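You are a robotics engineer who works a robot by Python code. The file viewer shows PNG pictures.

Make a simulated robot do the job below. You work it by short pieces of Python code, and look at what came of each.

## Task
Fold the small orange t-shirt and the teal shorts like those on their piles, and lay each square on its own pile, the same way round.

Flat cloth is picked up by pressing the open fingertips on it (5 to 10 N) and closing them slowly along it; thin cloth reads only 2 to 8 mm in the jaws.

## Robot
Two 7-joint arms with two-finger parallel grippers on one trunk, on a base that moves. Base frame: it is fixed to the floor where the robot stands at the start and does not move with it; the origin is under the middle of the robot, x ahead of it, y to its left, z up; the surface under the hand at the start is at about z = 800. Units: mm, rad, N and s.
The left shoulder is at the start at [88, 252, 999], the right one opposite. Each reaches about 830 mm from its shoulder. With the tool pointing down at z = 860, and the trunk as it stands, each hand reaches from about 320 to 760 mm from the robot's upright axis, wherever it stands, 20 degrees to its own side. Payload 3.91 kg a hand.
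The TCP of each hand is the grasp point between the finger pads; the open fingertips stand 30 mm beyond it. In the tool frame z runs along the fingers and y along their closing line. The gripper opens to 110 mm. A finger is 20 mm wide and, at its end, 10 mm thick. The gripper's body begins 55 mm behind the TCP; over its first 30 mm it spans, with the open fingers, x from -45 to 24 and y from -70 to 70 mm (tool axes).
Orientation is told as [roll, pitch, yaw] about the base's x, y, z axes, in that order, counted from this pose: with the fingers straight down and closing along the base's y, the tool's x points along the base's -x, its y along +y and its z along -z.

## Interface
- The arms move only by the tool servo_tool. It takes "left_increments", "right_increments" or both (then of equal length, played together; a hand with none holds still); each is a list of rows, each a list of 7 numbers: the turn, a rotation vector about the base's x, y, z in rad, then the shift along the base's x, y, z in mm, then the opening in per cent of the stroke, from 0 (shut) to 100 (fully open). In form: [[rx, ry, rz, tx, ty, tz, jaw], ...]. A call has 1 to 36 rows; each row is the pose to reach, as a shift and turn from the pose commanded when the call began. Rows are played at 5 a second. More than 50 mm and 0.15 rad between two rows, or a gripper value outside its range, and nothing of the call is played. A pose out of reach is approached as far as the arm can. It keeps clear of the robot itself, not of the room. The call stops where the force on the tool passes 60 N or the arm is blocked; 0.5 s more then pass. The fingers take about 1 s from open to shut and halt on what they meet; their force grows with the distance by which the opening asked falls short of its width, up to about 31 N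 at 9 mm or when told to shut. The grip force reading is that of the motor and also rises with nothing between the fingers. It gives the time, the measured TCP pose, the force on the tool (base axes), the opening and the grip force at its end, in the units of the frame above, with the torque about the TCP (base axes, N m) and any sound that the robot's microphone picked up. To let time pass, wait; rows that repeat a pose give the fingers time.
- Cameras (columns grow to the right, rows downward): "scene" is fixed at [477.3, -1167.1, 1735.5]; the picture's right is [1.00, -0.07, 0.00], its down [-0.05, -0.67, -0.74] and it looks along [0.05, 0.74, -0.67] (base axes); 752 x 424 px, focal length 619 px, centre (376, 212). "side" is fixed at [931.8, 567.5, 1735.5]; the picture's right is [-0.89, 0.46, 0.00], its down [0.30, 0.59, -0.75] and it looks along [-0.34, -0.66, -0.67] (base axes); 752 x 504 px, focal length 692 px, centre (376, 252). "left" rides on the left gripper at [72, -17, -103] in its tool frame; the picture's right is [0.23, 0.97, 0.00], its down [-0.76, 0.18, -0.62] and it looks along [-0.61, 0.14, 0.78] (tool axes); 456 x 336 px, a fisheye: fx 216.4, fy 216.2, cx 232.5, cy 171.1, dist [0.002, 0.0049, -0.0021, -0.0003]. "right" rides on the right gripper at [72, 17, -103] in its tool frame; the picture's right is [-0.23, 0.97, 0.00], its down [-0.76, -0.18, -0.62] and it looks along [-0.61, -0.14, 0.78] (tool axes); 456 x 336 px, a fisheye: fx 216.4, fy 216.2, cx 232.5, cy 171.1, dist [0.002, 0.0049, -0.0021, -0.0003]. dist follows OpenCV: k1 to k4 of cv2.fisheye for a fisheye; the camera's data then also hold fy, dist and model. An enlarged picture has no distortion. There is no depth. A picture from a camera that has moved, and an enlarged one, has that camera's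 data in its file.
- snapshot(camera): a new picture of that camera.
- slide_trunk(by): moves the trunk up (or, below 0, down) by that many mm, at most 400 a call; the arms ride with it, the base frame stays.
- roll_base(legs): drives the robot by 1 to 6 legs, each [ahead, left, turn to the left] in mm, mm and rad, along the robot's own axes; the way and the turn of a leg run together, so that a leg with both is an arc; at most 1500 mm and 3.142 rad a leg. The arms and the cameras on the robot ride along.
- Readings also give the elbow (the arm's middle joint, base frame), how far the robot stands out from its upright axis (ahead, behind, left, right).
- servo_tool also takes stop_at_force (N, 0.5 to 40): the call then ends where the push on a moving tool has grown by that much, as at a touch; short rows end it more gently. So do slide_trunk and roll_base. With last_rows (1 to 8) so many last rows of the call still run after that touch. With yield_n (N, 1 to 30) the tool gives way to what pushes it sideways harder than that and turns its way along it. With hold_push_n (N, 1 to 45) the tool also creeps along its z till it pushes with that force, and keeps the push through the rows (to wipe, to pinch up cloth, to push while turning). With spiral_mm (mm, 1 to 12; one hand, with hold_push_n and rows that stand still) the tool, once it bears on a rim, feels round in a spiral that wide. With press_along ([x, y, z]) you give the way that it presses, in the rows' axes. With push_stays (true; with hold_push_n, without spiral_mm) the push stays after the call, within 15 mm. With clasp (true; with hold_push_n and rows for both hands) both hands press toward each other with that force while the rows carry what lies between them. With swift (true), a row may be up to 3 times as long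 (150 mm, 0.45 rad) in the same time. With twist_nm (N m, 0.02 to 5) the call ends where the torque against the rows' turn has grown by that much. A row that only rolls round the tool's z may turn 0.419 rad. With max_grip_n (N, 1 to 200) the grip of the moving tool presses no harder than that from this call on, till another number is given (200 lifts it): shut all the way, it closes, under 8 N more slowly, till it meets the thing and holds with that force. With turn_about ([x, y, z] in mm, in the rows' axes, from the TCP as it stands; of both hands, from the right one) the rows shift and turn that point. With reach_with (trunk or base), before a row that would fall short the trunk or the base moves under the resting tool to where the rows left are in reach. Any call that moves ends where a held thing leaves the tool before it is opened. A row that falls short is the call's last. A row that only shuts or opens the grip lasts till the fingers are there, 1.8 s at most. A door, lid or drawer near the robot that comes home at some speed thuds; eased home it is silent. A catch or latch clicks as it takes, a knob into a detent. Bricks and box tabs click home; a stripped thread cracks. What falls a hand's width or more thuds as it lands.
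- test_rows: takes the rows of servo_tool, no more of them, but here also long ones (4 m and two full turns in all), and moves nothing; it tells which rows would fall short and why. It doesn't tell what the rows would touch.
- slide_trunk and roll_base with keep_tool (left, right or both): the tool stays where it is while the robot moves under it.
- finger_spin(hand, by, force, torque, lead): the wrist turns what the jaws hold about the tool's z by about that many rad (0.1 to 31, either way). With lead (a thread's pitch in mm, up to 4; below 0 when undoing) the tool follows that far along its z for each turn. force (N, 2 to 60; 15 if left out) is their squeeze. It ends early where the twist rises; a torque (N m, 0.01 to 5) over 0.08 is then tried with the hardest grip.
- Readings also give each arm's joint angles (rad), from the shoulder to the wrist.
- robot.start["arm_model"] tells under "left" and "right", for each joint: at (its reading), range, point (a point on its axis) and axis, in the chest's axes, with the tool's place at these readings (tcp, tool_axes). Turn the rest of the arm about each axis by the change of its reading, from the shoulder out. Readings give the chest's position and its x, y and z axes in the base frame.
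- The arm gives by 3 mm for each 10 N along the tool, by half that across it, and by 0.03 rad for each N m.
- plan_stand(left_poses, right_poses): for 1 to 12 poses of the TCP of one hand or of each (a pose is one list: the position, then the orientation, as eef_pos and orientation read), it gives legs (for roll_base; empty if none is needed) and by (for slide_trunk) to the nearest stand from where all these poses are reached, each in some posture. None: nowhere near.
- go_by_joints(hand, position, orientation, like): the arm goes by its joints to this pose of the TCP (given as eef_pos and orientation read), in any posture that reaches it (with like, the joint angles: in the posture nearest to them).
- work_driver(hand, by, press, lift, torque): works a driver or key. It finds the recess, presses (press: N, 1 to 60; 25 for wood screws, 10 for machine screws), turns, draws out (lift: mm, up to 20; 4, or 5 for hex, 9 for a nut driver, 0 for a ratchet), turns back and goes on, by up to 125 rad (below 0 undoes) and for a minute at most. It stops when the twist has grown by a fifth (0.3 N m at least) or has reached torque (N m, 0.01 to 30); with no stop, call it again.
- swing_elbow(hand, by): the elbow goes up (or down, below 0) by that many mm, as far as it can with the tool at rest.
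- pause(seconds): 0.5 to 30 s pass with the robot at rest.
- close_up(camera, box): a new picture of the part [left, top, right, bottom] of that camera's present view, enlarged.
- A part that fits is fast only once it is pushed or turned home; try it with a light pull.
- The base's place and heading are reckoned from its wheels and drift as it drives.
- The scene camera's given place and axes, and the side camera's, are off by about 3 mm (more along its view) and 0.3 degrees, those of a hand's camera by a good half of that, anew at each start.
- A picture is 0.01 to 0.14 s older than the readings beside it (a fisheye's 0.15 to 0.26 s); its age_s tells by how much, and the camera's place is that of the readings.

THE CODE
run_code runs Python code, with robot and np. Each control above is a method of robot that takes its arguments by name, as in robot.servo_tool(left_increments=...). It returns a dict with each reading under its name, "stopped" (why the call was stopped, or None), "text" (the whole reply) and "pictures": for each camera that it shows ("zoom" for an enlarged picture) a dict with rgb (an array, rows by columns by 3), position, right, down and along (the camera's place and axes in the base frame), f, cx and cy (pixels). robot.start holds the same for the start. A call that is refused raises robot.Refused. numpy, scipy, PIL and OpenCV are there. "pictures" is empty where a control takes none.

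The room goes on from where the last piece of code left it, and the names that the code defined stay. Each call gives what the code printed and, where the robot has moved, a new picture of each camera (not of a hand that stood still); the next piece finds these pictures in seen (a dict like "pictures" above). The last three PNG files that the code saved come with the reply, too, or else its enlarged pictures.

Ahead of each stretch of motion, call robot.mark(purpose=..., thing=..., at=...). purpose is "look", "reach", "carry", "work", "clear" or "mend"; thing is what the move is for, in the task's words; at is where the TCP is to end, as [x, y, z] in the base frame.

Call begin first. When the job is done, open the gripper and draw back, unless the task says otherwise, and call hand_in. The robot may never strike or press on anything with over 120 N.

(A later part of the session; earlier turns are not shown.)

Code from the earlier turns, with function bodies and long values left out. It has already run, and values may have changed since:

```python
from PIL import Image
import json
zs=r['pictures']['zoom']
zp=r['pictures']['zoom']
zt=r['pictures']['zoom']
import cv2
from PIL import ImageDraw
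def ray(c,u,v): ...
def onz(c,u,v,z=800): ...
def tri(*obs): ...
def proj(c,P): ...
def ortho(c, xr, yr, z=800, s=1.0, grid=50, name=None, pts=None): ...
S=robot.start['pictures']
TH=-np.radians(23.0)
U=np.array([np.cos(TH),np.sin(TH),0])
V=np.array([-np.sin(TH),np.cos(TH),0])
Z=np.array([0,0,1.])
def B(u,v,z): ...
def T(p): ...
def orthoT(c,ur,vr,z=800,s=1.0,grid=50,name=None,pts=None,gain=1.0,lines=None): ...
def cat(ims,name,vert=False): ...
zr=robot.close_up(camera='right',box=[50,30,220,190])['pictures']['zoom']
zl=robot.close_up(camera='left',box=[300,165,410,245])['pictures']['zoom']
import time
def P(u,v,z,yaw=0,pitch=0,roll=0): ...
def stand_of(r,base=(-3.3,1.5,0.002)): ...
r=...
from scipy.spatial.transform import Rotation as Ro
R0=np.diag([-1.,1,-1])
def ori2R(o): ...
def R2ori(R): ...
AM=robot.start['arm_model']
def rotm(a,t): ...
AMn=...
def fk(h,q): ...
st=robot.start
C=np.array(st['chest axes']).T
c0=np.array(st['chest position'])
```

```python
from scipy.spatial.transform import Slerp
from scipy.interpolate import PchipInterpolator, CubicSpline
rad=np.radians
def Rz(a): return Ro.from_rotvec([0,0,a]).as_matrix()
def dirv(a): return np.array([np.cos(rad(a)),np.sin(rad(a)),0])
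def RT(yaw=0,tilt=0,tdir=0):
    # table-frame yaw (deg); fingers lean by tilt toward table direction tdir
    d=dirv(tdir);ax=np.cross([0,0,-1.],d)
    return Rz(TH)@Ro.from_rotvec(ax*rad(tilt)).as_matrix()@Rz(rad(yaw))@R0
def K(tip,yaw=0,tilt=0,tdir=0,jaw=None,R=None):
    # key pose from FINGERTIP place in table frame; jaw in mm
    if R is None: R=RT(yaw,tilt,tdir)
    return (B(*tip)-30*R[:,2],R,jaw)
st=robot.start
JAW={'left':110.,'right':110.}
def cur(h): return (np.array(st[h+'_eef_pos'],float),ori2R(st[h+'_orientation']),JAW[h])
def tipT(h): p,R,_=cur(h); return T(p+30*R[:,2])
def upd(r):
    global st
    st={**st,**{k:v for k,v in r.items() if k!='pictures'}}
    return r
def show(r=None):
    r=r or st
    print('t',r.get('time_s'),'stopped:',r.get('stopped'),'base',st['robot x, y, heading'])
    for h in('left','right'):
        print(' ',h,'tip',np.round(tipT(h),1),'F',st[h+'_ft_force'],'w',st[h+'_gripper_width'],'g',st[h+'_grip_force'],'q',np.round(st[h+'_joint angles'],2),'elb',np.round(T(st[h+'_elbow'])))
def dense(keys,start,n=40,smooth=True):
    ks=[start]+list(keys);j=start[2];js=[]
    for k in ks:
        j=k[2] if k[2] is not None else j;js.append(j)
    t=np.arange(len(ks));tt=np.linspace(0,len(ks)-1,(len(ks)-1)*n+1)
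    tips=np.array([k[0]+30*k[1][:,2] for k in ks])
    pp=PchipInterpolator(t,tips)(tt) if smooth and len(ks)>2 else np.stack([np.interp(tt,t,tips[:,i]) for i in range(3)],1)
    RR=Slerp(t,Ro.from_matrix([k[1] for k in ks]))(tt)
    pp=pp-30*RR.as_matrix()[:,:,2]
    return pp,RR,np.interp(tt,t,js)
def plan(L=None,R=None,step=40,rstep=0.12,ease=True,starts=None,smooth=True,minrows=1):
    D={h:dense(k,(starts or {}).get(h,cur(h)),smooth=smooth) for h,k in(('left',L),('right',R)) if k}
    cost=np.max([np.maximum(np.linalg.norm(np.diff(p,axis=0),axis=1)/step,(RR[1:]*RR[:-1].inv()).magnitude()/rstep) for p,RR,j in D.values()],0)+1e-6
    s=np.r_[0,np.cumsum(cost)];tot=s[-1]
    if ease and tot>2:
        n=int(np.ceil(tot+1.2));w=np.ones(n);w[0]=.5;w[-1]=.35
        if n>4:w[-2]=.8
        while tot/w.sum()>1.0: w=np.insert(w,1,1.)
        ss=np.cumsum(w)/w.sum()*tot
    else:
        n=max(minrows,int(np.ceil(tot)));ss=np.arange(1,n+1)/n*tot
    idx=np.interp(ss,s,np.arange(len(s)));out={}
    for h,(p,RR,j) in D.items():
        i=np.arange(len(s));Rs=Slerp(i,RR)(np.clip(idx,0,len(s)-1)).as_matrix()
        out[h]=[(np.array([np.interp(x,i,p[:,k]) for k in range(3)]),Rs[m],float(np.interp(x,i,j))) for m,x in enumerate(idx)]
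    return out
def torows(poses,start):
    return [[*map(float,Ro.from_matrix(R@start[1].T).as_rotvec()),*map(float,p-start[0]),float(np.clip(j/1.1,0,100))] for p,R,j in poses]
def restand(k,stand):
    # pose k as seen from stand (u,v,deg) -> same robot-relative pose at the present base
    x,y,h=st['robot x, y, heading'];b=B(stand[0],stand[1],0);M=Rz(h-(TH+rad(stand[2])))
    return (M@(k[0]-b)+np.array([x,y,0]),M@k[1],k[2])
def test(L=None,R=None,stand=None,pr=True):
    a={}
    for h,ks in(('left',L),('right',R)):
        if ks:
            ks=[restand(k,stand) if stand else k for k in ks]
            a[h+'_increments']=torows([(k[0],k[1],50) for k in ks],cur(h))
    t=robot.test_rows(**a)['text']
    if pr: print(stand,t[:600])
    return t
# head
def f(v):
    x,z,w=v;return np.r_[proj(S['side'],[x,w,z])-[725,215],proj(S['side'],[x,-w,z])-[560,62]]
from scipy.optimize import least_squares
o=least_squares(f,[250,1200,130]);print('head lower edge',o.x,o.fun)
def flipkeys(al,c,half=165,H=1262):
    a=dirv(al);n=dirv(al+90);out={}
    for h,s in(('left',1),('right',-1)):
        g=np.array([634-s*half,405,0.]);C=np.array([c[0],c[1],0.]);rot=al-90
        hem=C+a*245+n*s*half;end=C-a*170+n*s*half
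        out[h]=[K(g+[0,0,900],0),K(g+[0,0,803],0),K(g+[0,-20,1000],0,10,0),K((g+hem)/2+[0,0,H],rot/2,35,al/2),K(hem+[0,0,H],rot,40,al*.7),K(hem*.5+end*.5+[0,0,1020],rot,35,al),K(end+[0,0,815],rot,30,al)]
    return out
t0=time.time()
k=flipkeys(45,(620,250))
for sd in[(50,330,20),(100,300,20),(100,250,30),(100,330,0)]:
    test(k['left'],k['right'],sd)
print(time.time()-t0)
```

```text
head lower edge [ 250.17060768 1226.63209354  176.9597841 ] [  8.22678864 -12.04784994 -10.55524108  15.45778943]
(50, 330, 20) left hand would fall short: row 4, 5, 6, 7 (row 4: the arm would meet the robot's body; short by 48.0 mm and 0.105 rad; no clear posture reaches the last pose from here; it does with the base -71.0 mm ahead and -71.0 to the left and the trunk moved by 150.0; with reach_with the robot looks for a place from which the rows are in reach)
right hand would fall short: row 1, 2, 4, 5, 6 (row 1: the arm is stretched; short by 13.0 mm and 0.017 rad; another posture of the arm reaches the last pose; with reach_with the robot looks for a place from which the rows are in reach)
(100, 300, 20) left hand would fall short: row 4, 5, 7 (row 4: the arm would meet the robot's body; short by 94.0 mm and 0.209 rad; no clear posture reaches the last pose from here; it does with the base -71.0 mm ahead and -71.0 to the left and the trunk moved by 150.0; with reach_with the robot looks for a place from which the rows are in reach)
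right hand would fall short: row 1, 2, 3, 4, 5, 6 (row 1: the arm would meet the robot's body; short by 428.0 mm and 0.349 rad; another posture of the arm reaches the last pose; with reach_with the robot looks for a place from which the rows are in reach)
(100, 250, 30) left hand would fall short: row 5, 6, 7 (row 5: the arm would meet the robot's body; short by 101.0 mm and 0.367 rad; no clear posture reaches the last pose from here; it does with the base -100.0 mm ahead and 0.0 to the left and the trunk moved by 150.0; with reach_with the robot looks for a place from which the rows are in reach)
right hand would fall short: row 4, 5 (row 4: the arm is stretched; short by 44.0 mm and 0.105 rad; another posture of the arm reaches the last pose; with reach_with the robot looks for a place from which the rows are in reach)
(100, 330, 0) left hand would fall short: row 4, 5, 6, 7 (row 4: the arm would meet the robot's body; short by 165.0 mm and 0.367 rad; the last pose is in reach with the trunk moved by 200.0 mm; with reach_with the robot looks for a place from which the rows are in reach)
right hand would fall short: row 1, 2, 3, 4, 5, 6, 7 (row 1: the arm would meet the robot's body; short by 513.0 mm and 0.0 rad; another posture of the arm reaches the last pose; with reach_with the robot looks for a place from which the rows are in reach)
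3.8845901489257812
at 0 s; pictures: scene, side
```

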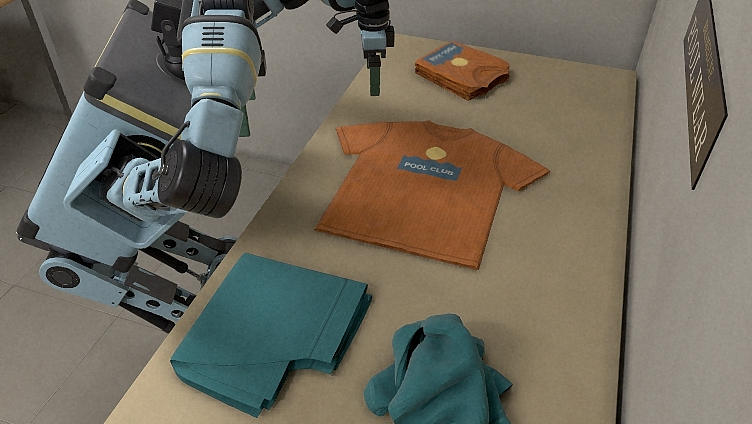

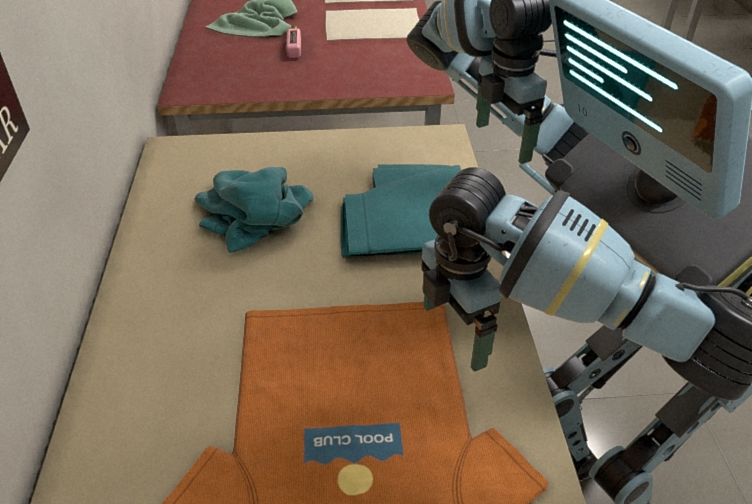

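```python
import re
def failrows(t,h):
    m=re.search(h+r' hand would fall short: row ([\d, ]+)',t)
    return [int(x) for x in m.group(1).replace(' ','').split(',') if x] if m else []
def KR(x,y,z,yaw=0,tilt=0,tdir=0):
    k=K((x,y,z),yaw,tilt,tdir);return restand(k,(0,0,0))
def scan(h,z,tilt,yaw=0,xs=range(700,199,-50),ys=(450,350,250,150,50,-50,-150)):
    sg=1 if h=='left' else -1
    print(h,'z',z,'tilt',tilt,'yaw',yaw,list(xs))
    for y in ys:
        res={}
        for seq in([x for x in xs if x<=550],[x for x in xs if x>550][::-1]+[750,800]):
            ks=[KR(550,sg*200,max(z,950),yaw,tilt),KR(550,sg*y,z,yaw,tilt)]+[KR(x,sg*y,z,yaw,tilt) for x in seq]
            t=robot.test_rows(**{h+'_increments':torows([(k[0],k[1],50) for k in ks],cur(h))})['text']
            fr=failrows(t,h)
            for i,x in enumerate(seq):res[x]='x' if i+3 in fr else '.'
        print('%5d'%y,' '.join(res[x] for x in sorted(res)),'  ok:',[x for x in sorted(res) if res[x]=='.'][:1],[x for x in sorted(res) if res[x]=='.'][-1:])
t0=time.time()
scan('left',803,0);scan('left',1000,0);scan('left',1260,40);scan('left',1260,0)
print(time.time()-t0)
```

```text
left z 803 tilt 0 yaw 0 [700, 650, 600, 550, 500, 450, 400, 350, 300, 250, 200]
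  450 x . . . . . . . . . . x x   ok: [250] [700]
  350 x x x . . . . . . . . x x   ok: [350] [700]
  250 x x x . . . . . . . . x x   ok: [350] [700]
  150 x x x . . . . . . . . x x   ok: [350] [700]
   50 x x . . . . . . . . . x x   ok: [300] [700]
  -50 x x . . . . . . . x x x x   ok: [300] [600]
 -150 x x . . . . . x x x x x x   ok: [300] [500]
left z 1000 tilt 0 yaw 0 [700, 650, 600, 550, 500, 450, 400, 350, 300, 250, 200]
  450 x x x x x . . . . . x x x   ok: [450] [650]
  350 x x x . . . . . . . x x x   ok: [350] [650]
  250 x . . . . . . . . . x x x   ok: [250] [650]
  150 x x . . . . . . . . x x x   ok: [300] [650]
   50 x x . . . . . . . . x x x   ok: [300] [650]
  -50 x x . . . . . . x x x x x   ok: [300] [550]
 -150 x x x x . x x x x x x x x   ok: [400] [400]
left z 1260 tilt 40 yaw 0 [700, 650, 600, 550, 500, 450, 400, 350, 300, 250, 200]
  450 x x x x x x . . . . x x x   ok: [500] [650]
  350 x x x x x x . . . . . x x   ok: [500] [700]
  250 x x x x x x . . . . . x x   ok: [500] [700]
  150 x x x x x x . . . . . x x   ok: [500] [700]
   50 x x x x x x x . . . x x x   ok: [550] [650]
  -50 x x x x x x x . x x x x x   ok: [550] [550]
 -150 x x x x x x x x x x x x x   ok: [] []
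left z 1260 tilt 0 yaw 0 [700, 650, 600, 550, 500, 450, 400, 350, 300, 250, 200]
  450 x x x x x x x x x x x x x   ok: [] []
  350 x x x x x x x x x x x x x   ok: [] []
  250 x x x x x x x x x x x x x   ok: [] []
  150 x x x x x x x x x x x x x   ok: [] []
   50 x x x x x x x x x x x x x   ok: [] []
  -50 x x x x x x x x x x x x x   ok: [] []
 -150 x x x x x x x x x x x x x   ok: [] []
12.026336193084717
at 0 s; pictures: scene, side
```

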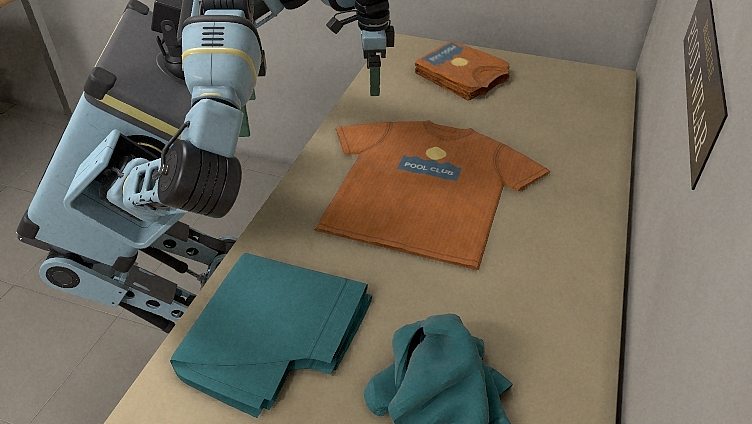

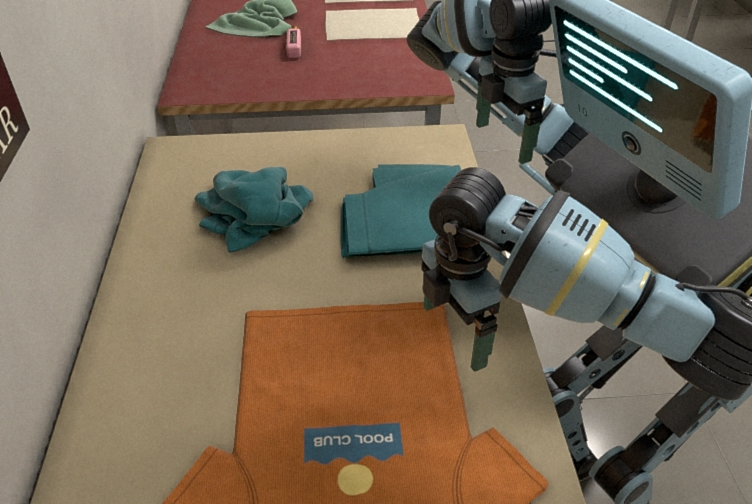

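```python
def drive(u,v,deg,**kw):
    x,y,h=st['robot x, y, heading'];b=B(u,v,0);th=TH+rad(deg)-h
    d=Rz(-h)@(b-np.array([x,y,0]))
    if abs(th)>1e-4:
        Vm=np.array([[np.sin(th),-(1-np.cos(th))],[1-np.cos(th),np.sin(th)]])/th;a=np.linalg.solve(Vm,d[:2])
    else:a=d[:2]
    return upd(robot.roll_base(legs=[[float(a[0]),float(a[1]),float(th)]],**kw))
def baseT():
    x,y,h=st['robot x, y, heading'];return np.round([*T([x,y,0])[:2],np.degrees(h-TH)],1)
def mark(p,thing,k=None,at=None):
    robot.mark(purpose=p,thing=thing,at=[round(float(x),1) for x in (k[0] if k is not None else at)])
def go(L=None,R=None,step=42,rstep=0.125,ease=True,smooth=True,minrows=1,check=True,dry=False,**kw):
    pl=plan(L,R,step,rstep,ease,smooth=smooth,minrows=minrows);n=len(next(iter(pl.values())));r=None
    for i in range(0,n,36):
        starts={h:(cur(h) if i==0 else pl[h][i-1]) for h in pl}
        a={h+'_increments':torows(pl[h][i:i+36],starts[h]) for h in pl}
        if check or dry:
            t=robot.test_rows(**a)['text']
            if 'fall short' in t or dry:
                print('TEST',n,t[:700])
                if dry: return None
                raise RuntimeError('rows fall short')
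        r=upd(robot.servo_tool(**a,**kw))
        for h in pl: JAW[h]=pl[h][min(i+36,n)-1][2]
        if r['stopped']: print('STOPPED',r['stopped']);break
    return r
gL=(472,402,803);gR=(796,402,803)
for sd in[(100,250,30),(110,280,25),(120,270,30)]:
    test([K((472,402,880)),K(gL),K((480,380,1030),-15,10,30)],[K((796,402,880)),K(gR),K((780,290,1030),-15,10,30)],sd)
```

```text
(100, 250, 30) every row is in reach
(110, 280, 25) right hand would fall short: row 1, 2, 3 (row 1: the arm would meet the robot's body; short by 412.0 mm and 0.419 rad; another posture of the arm reaches the last pose; with reach_with the robot looks for a place from which the rows are in reach)
(120, 270, 30) every row is in reach
at 0 s; pictures: scene, side
```

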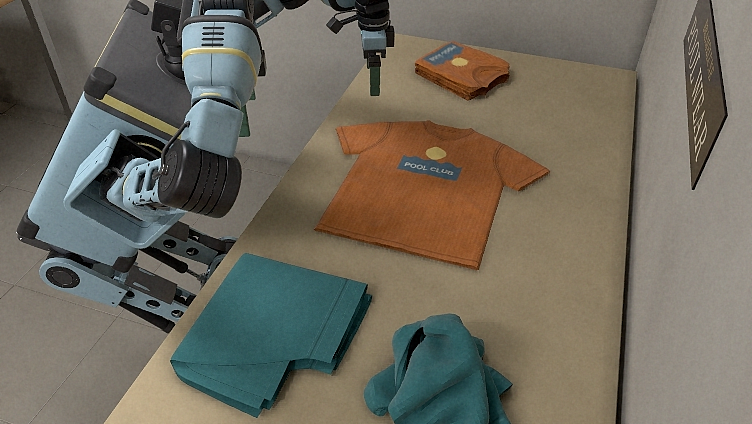

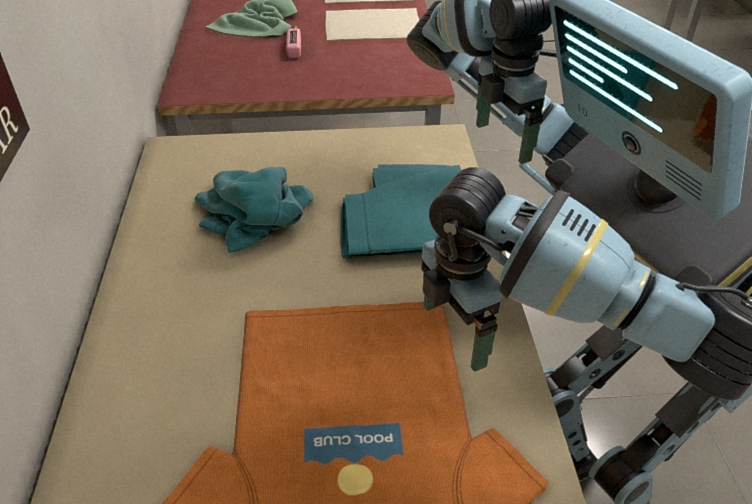

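```python
mark('reach','small orange t-shirt',K(gL))
r=drive(105,255,30);print(r['text']);show();print(baseT())
```

```text
time_s: 2.3
left_eef_pos: [745.4, 321.8, 1055.7]
left_orientation: [0.002, -0.005, 0.127]
left_ft_force: [-0.2, 0.0, -0.1]
left_torque: [-0.01, -0.01, -0.01]
left_gripper_width: 110.2
left_grip_force: 0.1
left_joint angles: [2.717, 0.222, -1.637, 1.192, 2.026, -1.798, 1.009]
left_elbow: [535.9, 533.9, 1163.0]
right_eef_pos: [531.1, 35.3, 1140.2]
right_orientation: [0.002, 0.001, 0.124]
right_ft_force: [-0.2, 0.1, -0.3]
right_torque: [-0.02, -0.02, -0.01]
right_gripper_width: 110.2
right_grip_force: 0.1
right_joint angles: [2.939, 0.777, -1.279, 1.979, -0.672, 2.002, -1.641]
right_elbow: [527.9, -234.2, 1180.0]
trunk travel left (down, up): [-258.0, 256.0]
robot x, y, heading: [200.7, 194.3, 0.123]
stands out: [600.0, 320.0, 360.0, 540.0]
chest position: [270.7, 201.5, 1010.9]
chest axes: [[0.8052, 0.1021, -0.5841], [-0.1255, 0.9921, 0.0004], [0.5796, 0.073, 0.8116]]
t 2.3 stopped: None base [200.7, 194.3, 0.123]
  left tip [ 560.5  587.6 1025.7] F [-0.2, 0.0, -0.1] w 110.2 g 0.1 q [ 2.72  0.22 -1.64  1.19  2.03 -1.8   1.01] elb [ 285.  701. 1163.]
  right tip [ 475.   240.  1110.2] F [-0.2, 0.1, -0.3] w 110.2 g 0.1 q [ 2.94  0.78 -1.28  1.98 -0.67  2.   -1.64] elb [ 577.   -9. 1180.]
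[108.8 257.3  30. ]
at 2 s; pictures: scene, right, left, side
```

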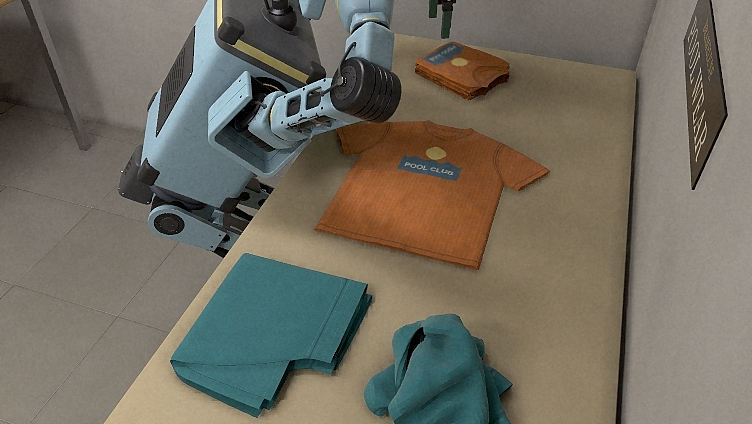

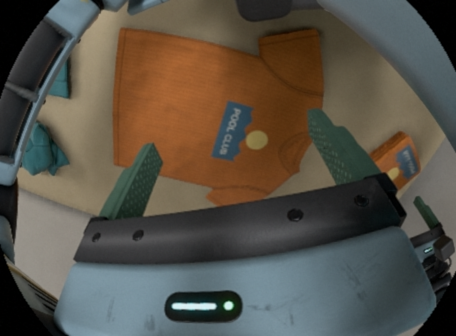

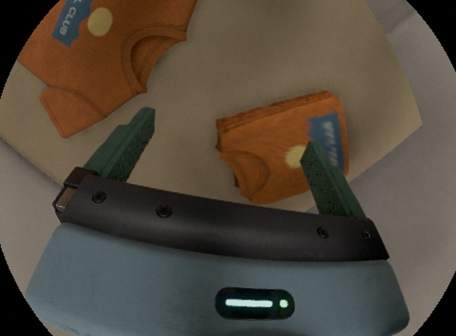

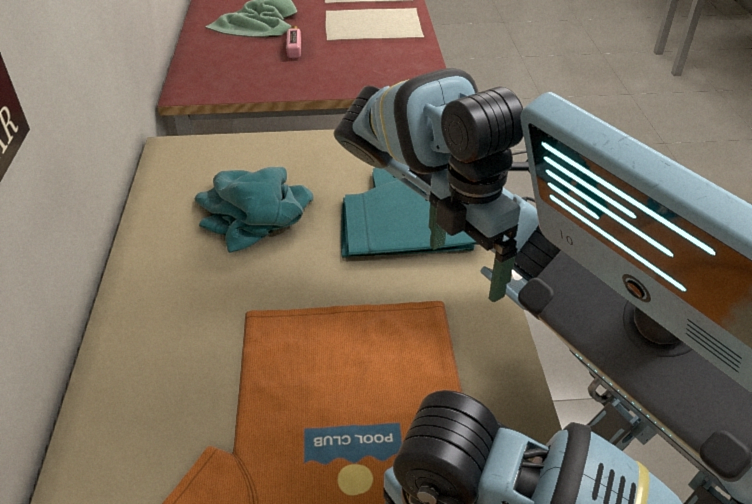

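```python
zl2=robot.close_up(camera='left',box=[205,80,365,215])['pictures']['zoom']
Image.fromarray(np.clip(zl2['rgb']*1.5,0,255).astype(np.uint8)).resize((912,672),Image.LANCZOS).save('a.png')
cat([orthoT(zl2,(420,800),(560,940),z=840,s=1.8,gain=1.7),orthoT(zs,(420,800),(560,940),z=840,s=1.8,gain=1.4)],'b.png')
cat([orthoT(seen['left'],(300,980),(-60,540),z=803,s=1.1,gain=1.5),orthoT(seen['right'],(300,980),(-60,540),z=803,s=1.1,gain=1.5)],'c.png')
```

```text
at 2 s; pictures: a.png, b.png, c.png
```

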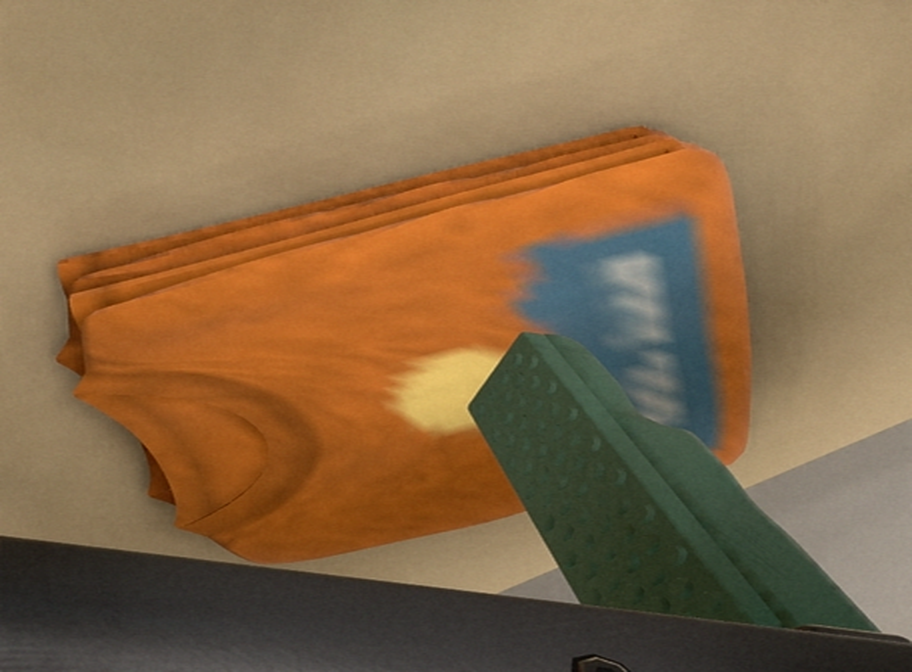

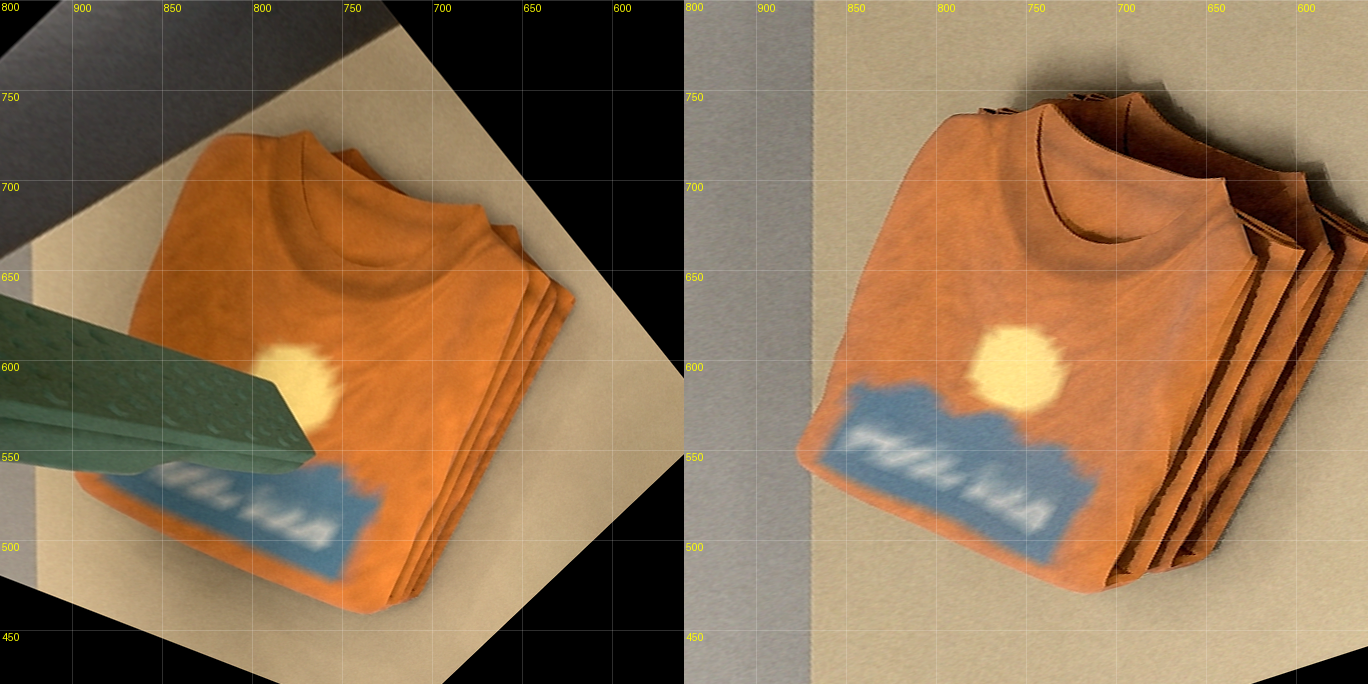

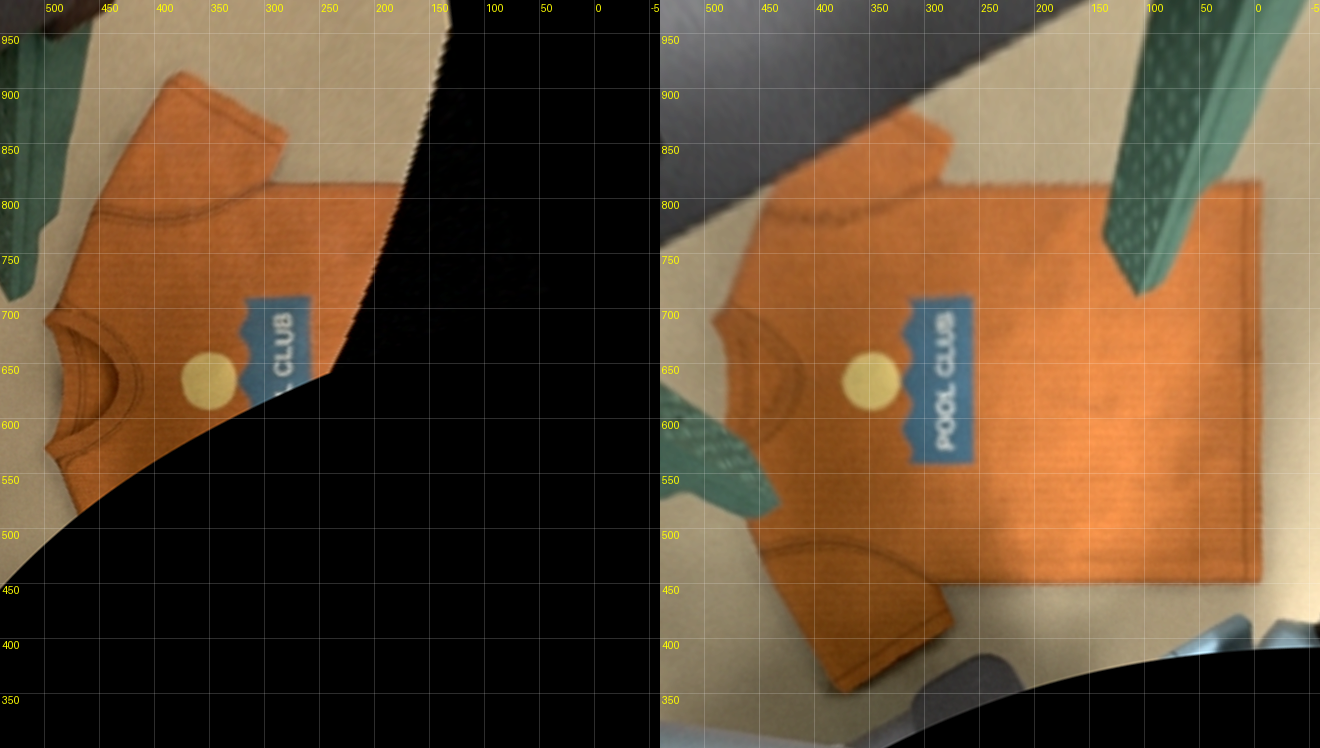

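```python
gL=(474,416,803);gR=(794,416,803)
mark('reach','small orange t-shirt',K(gL))
r=go([K((505,490,930),10,jaw=70),K((474,416,840),0,jaw=42)],[K((680,330,980),10,jaw=70),K((794,416,840),0,jaw=42)])
show()
def views(ur,vr,cams=('left','right'),z=803,s=2.5,pts=None,gain=1.6,grid=20,name='a.png',lines=None):
    cat([orthoT(robot.snapshot(camera=c)['pictures'][c],ur[i] if isinstance(ur,list) else ur,vr[i] if isinstance(vr,list) else vr,z=z,s=s,grid=grid,gain=gain,pts=pts,lines=lines) for i,c in enumerate(cams)],name)
views([(360,600),(680,920)],(300,540),pts=[(474,416+21),(474,416-21),(794,416+21),(794,416-21)])
```

```text
t 5.9 stopped: None base [201.1, 194.7, 0.123]
  left tip [474.4 416.8 839.4] F [0.0, -0.1, 0.1] w 41.0 g 0.1 q [ 2.51  0.12 -1.68  1.85  1.85 -1.42  1.17] elb [ 329.  686. 1099.]
  right tip [794.5 417.8 839.6] F [-0.2, 0.0, 0.0] w 41.0 g 0.0 q [ 2.33  0.39 -1.64  0.99 -1.46  1.63 -2.02] elb [ 635.  156. 1040.]
at 6 s; pictures: scene, right, left, side, a.png
```

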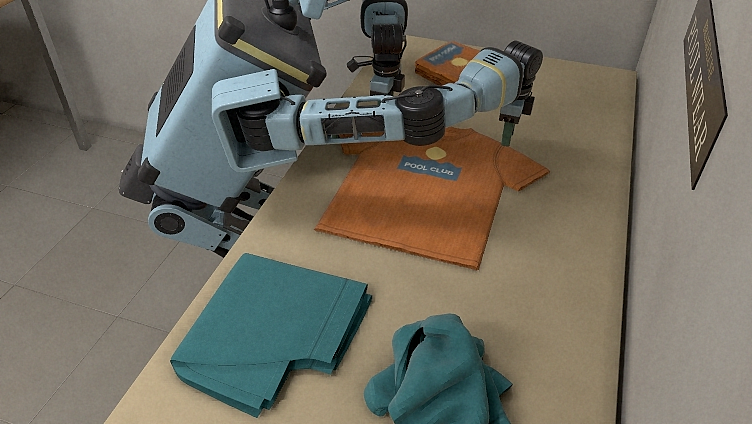

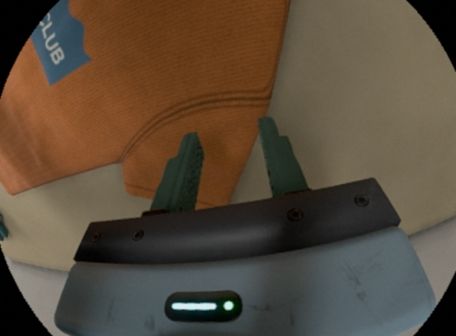

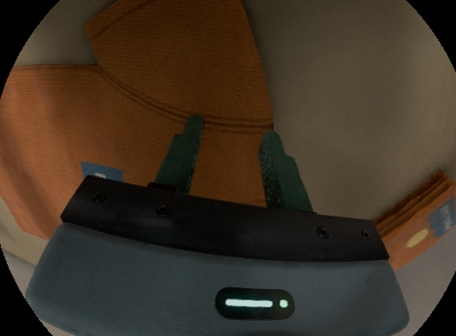

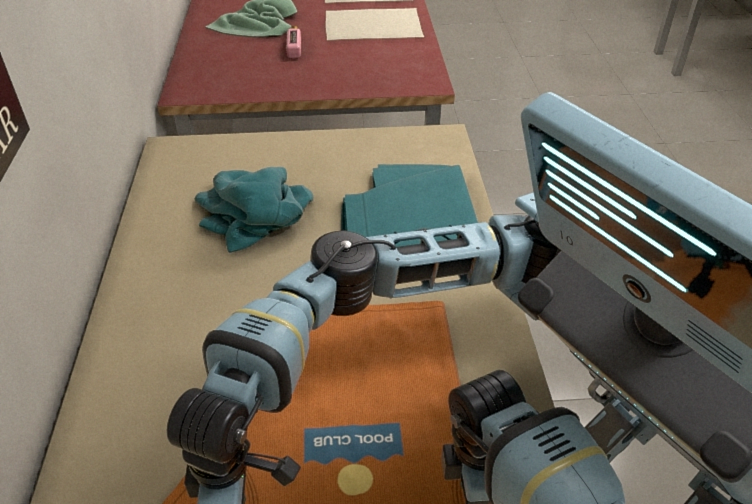

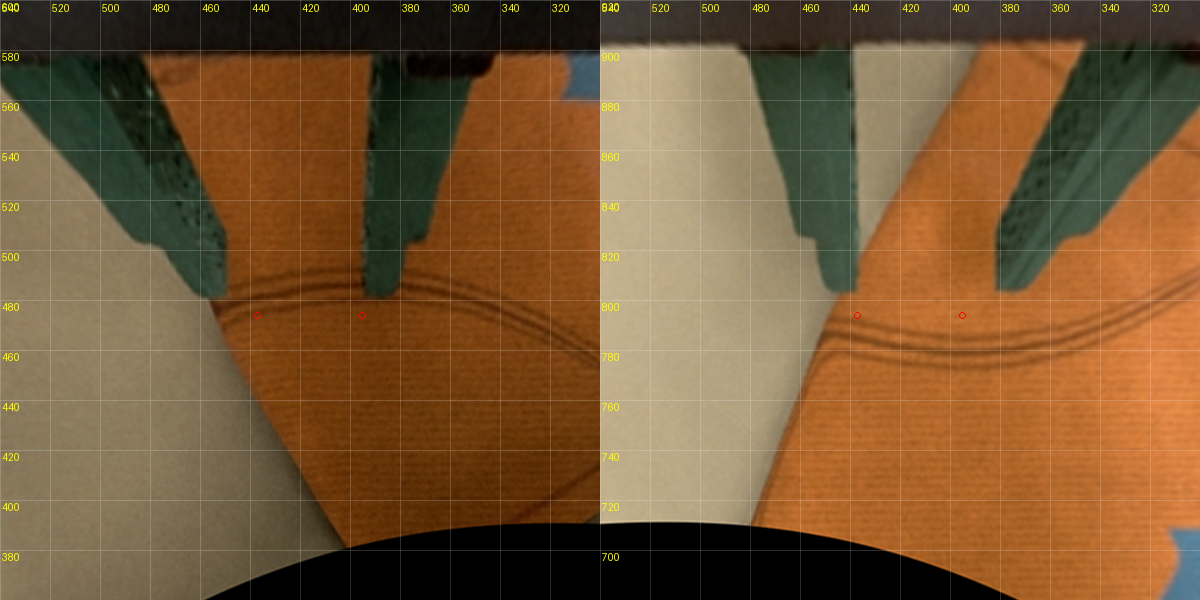

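```python
r=go([K((474,419,808),0)],[K((794,415,808),0)],step=20)
def pinch(hands,f=7,wait=4,stepmm=6):
    j0=max(JAW[h] for h in hands);n=int(np.ceil(j0/stepmm))
    a={h+'_increments':[[0,0,0,0,0,0,JAW[h]/1.1]]*wait+[[0,0,0,0,0,0,float(JAW[h]/1.1*(1-(i+1)/n))] for i in range(n)]+[[0,0,0,0,0,0,0]]*2 for h in hands}
    r=upd(robot.servo_tool(**a,hold_push_n=f))
    for h in hands: JAW[h]=0.
    return r
r=upd(robot.servo_tool(left_increments=[[0,0,0,0,0,0,42/1.1]]*4,right_increments=[[0,0,0,0,0,0,42/1.1]]*4,hold_push_n=7));print(r['text']);show()
```

```text
time_s: 8.0
left_eef_pos: [599.8, 200.5, 829.6]
left_orientation: [0.0, -0.002, -0.4]
left_ft_force: [0.3, 0.9, 5.0]
left_mean force: [0.12, 0.21, 1.06]
left_torque: [-0.06, 0.0, -0.01]
left_gripper_width: 41.0
left_grip_force: 0.0
left_joint angles: [2.44, 0.112, -1.742, 1.873, 1.765, -1.365, 1.194]
left_elbow: [576.9, 503.0, 1076.1]
right_eef_pos: [892.2, 71.2, 829.0]
right_orientation: [0.007, -0.003, -0.402]
right_ft_force: [0.1, -0.4, 4.4]
right_mean force: [0.09, -0.2, 0.9]
right_torque: [-0.09, 0.02, 0.02]
right_gripper_width: 41.0
right_grip_force: 0.1
right_joint angles: [2.262, 0.426, -1.648, 1.045, -1.492, 1.553, -1.998]
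right_elbow: [644.9, -115.0, 1018.8]
left joints allow a turn about the tool's z of: [4.189, -2.094]
right joints allow a turn about the tool's z of: [5.061, -0.873]
trunk travel left (down, up): [-258.0, 256.0]
robot x, y, heading: [201.1, 194.7, 0.123]
stands out: [720.0, 320.0, 320.0, 430.0]
chest position: [271.0, 202.5, 1011.8]
chest axes: [[0.8057, 0.102, -0.5835], [-0.1257, 0.9921, -0.0002], [0.5789, 0.0735, 0.8121]]
t 8.0 stopped: None base [201.1, 194.7, 0.123]
  left tip [473.8 418.9 799.6] F [0.3, 0.9, 5.0] w 41.0 g 0.0 q [ 2.44  0.11 -1.74  1.87  1.76 -1.36  1.19] elb [ 335.  688. 1076.]
  right tip [793.5 414.4 799. ] F [0.1, -0.4, 4.4] w 41.0 g 0.1 q [ 2.26  0.43 -1.65  1.04 -1.49  1.55 -2.  ] elb [ 639.  146. 1019.]
at 8 s; pictures: scene, right, left, side
```

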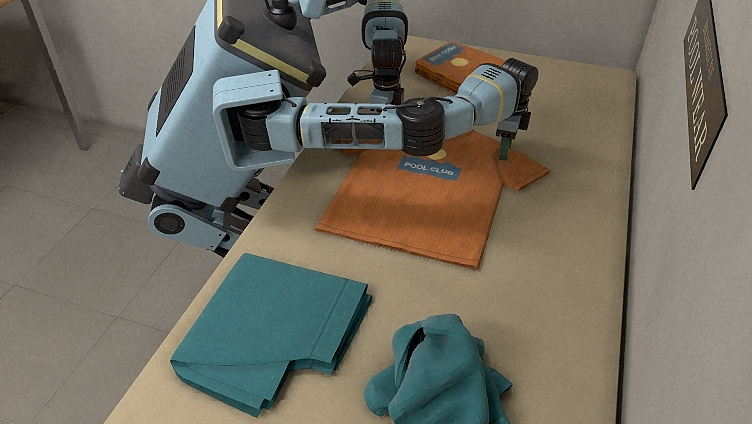

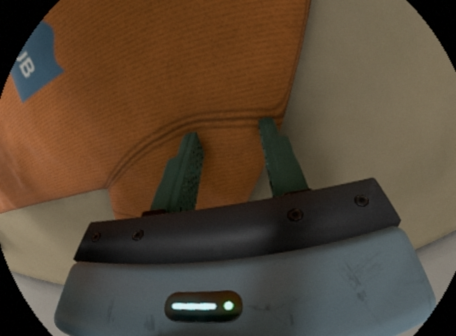

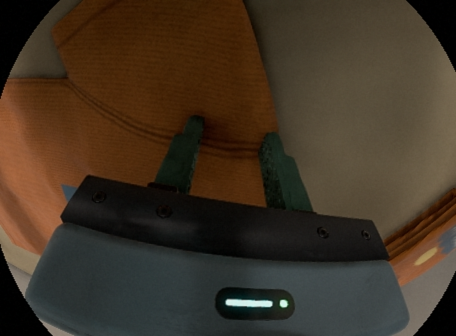

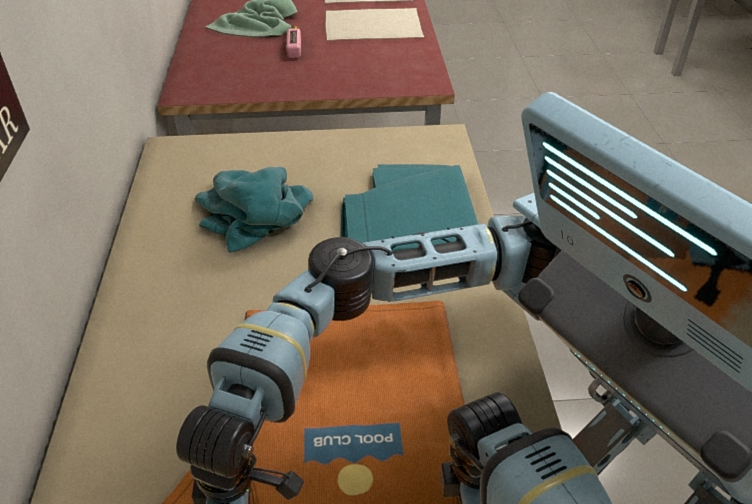

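```python
r=pinch(['left','right'],7,wait=1);show()
def handzoom(name='a.png',cams=('left','right'),box=(150,70,320,200),gain=1.7):
    cat([np.clip(robot.close_up(camera=c,box=list(box))['pictures']['zoom']['rgb']*gain,0,255).astype(np.uint8) for c in cams],name)
handzoom()
```

```text
t 15.1 stopped: None base [201.1, 194.7, 0.123]
  left tip [474.1 418.  799.7] F [0.5, -0.9, 6.7] w 3.6 g 30.8 q [ 2.44  0.12 -1.74  1.87  1.76 -1.36  1.19] elb [ 335.  690. 1075.]
  right tip [793.3 413.7 798.7] F [-0.5, -2.0, 7.1] w 6.5 g 3.7 q [ 2.26  0.42 -1.65  1.04 -1.5   1.56 -2.  ] elb [ 639.  147. 1019.]
at 15 s; pictures: scene, right, left, side, a.png
```

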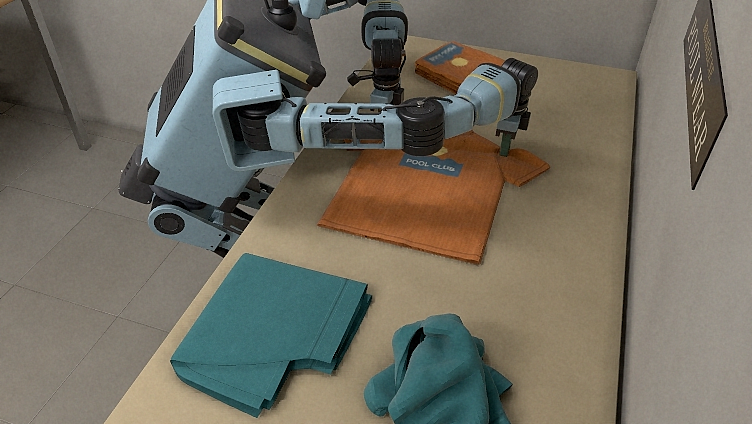

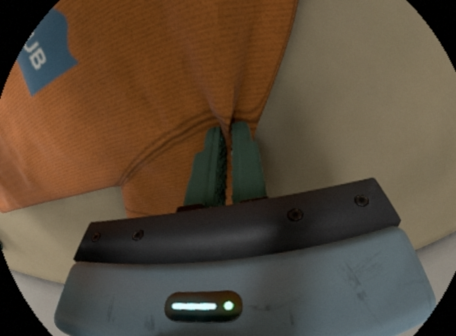

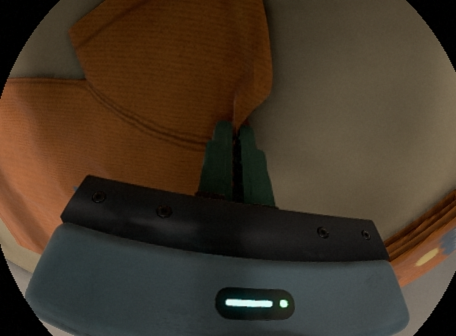

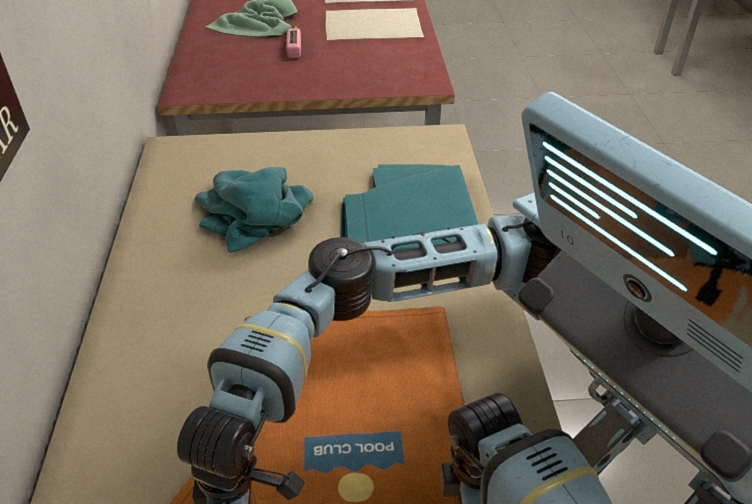

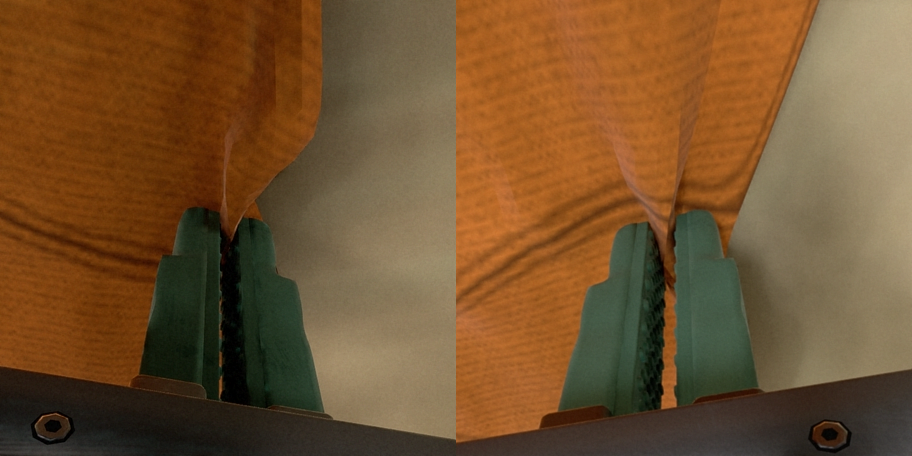

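```python
mark('work','small orange t-shirt',K((500,440,1030)))
c1=np.array([640,365.]);n1=dirv(180-18)[:2]*159
Lk=[K((474,416,825),0),K((478,405,920),-5,3,30),K((*(c1+n1),1030),-18,15,40)]
Rk=[K((793,412,825),0),K((796,380,920),-5,3,30),K((*(c1-n1),1030),-18,15,40)]
r=go(Lk,Rk,step=35);show()
```

```text
t 17.5 stopped: None base [201.1, 194.7, 0.123]
  left tip [ 489.   415.4 1026.7] F [0.5, -0.8, -0.1] w 3.2 g 30.0 q [ 2.8   0.05 -1.44  1.66  1.94 -1.74  0.8 ] elb [ 299.  645. 1194.]
  right tip [ 792.   317.1 1026.2] F [-0.3, 0.3, -0.7] w 3.6 g 30.9 q [ 2.62  0.74 -1.51  1.36 -1.44  1.74 -1.66] elb [ 621.   28. 1112.]
at 18 s; pictures: scene, right, left, side
```

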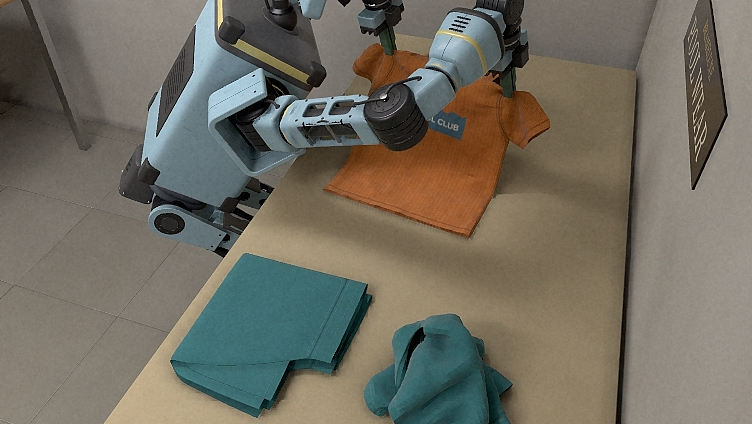

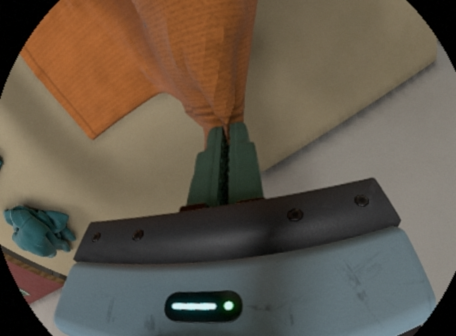

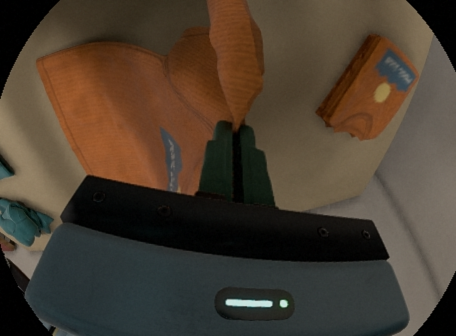

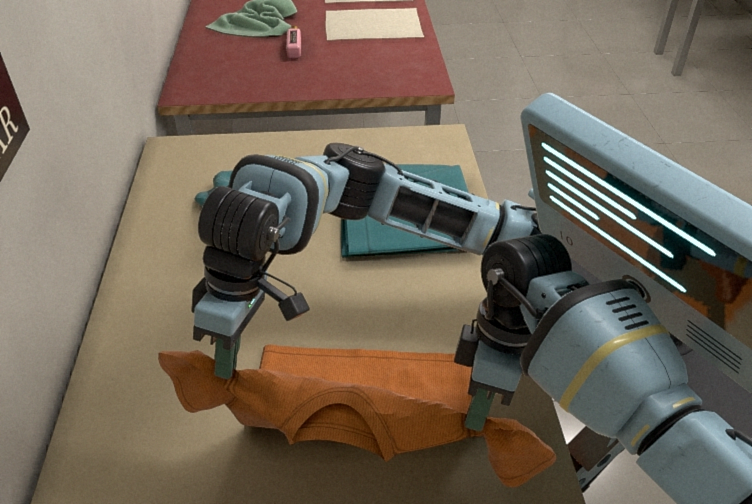

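```python
mark('work','small orange t-shirt',at=np.array(st['left_eef_pos'])+[0,0,220])
r=upd(robot.slide_trunk(by=220));print(r['text']);show()
```

```text
time_s: 21.6
left_eef_pos: [605.4, 189.0, 1273.8]
left_orientation: [0.227, -0.135, -0.73]
left_ft_force: [0.5, -0.7, -0.4]
left_torque: [0.0, 0.02, 0.03]
left_gripper_width: 3.2
left_grip_force: 29.8
left_joint angles: [2.159, -0.01, -1.201, 1.515, 1.609, -1.991, 0.696]
left_elbow: [514.0, 455.1, 1338.1]
right_eef_pos: [845.7, -20.3, 1273.1]
right_orientation: [0.229, -0.136, -0.728]
right_ft_force: [0.3, 0.2, -0.5]
right_torque: [0.01, 0.13, 0.06]
right_gripper_width: 3.6
right_grip_force: 30.6
right_joint angles: [2.131, 0.581, -1.318, 1.061, -1.641, 1.792, -1.819]
right_elbow: [561.1, -175.0, 1315.0]
trunk travel left (down, up): [-478.0, 36.0]
robot x, y, heading: [201.2, 194.7, 0.123]
stands out: [650.0, 280.0, 320.0, 480.0]
chest position: [213.1, 194.9, 1230.2]
chest axes: [[0.9558, 0.1211, -0.268], [-0.1257, 0.9921, 0.0002], [0.2659, 0.0335, 0.9634]]
t 21.6 stopped: None base [201.2, 194.7, 0.123]
  left tip [ 489.3  415.6 1244.8] F [0.5, -0.7, -0.4] w 3.2 g 29.8 q [ 2.16 -0.01 -1.2   1.52  1.61 -1.99  0.7 ] elb [ 295.  620. 1338.]
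  right tip [ 792.3  316.9 1244.2] F [0.3, 0.2, -0.5] w 3.6 g 30.6 q [ 2.13  0.58 -1.32  1.06 -1.64  1.79 -1.82] elb [ 585.   58. 1315.]
at 22 s; pictures: scene, right, left, side
```

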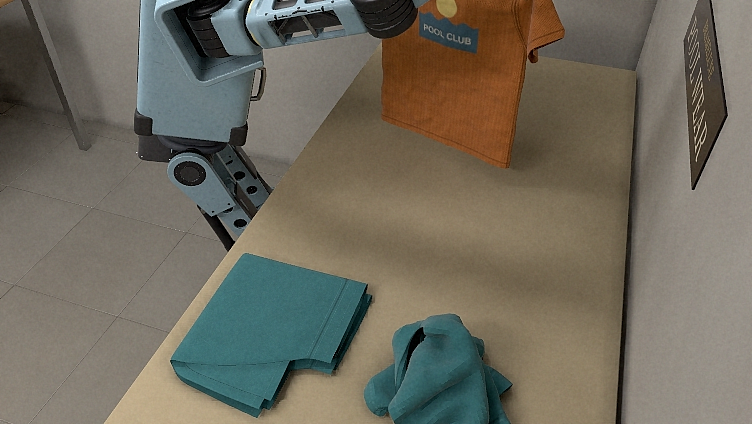

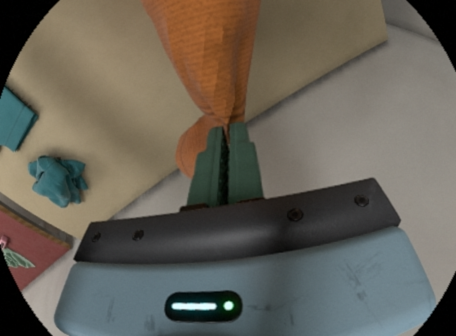

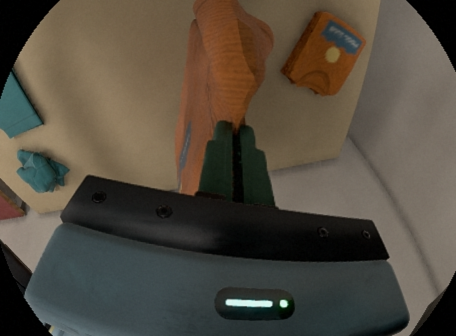

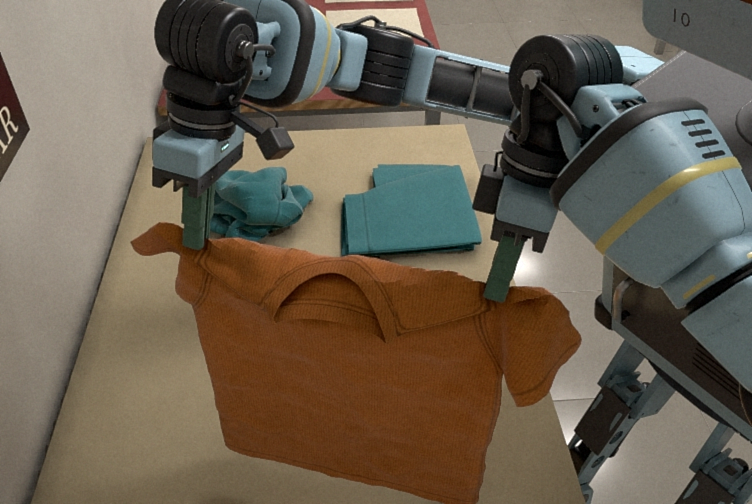

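```python
show();print(baseT())
def laykeys(al,c,half=158):
    a=dirv(al);n=dirv(al+90);C=np.array([c[0],c[1],0.]);out={}
    for h,s in(('left',1),('right',-1)):
        H=C+a*251+n*s*half;rot=al-90
        out[h]=[K(H+a*5+[0,0,1228],rot,50,al),K(H-a*45+[0,0,1190],rot,48,al),K(H-a*130+[0,0,1105],rot,45,al),K(H-a*225+[0,0,1005],rot,42,al),K(H-a*320+[0,0,900],rot,38,al),K(H-a*385+[0,0,835],rot,35,al),K(H-a*412+[0,0,815],rot,35,al)]
    return out
k=laykeys(50,(615,235))
for sd in[(120,90,30),(100,90,30),(120,60,35),(80,110,25),(130,50,40),(100,130,25)]:
    test(k['left'],k['right'],sd)
```

```text
t 21.6 stopped: None base [201.2, 194.7, 0.123]
  left tip [ 489.3  415.6 1244.8] F [0.5, -0.7, -0.4] w 3.2 g 29.8 q [ 2.16 -0.01 -1.2   1.52  1.61 -1.99  0.7 ] elb [ 295.  620. 1338.]
  right tip [ 792.3  316.9 1244.2] F [0.3, 0.2, -0.5] w 3.6 g 30.6 q [ 2.13  0.58 -1.32  1.06 -1.64  1.79 -1.82] elb [ 585.   58. 1315.]
[109.1 257.8  30. ]
(120, 90, 30) every row is in reach
(100, 90, 30) every row is in reach
(120, 60, 35) every row is in reach
(80, 110, 25) right hand would fall short: row 1, 2, 3, 4, 5, 6, 7 (row 1: the arm is stretched; short by 64.0 mm and 0.192 rad; another posture of the arm reaches the last pose; with reach_with the robot looks for a place from which the rows are in reach)
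(130, 50, 40) every row is in reach
(100, 130, 25) every row is in reach
at 23 s; pictures: scene, side
```

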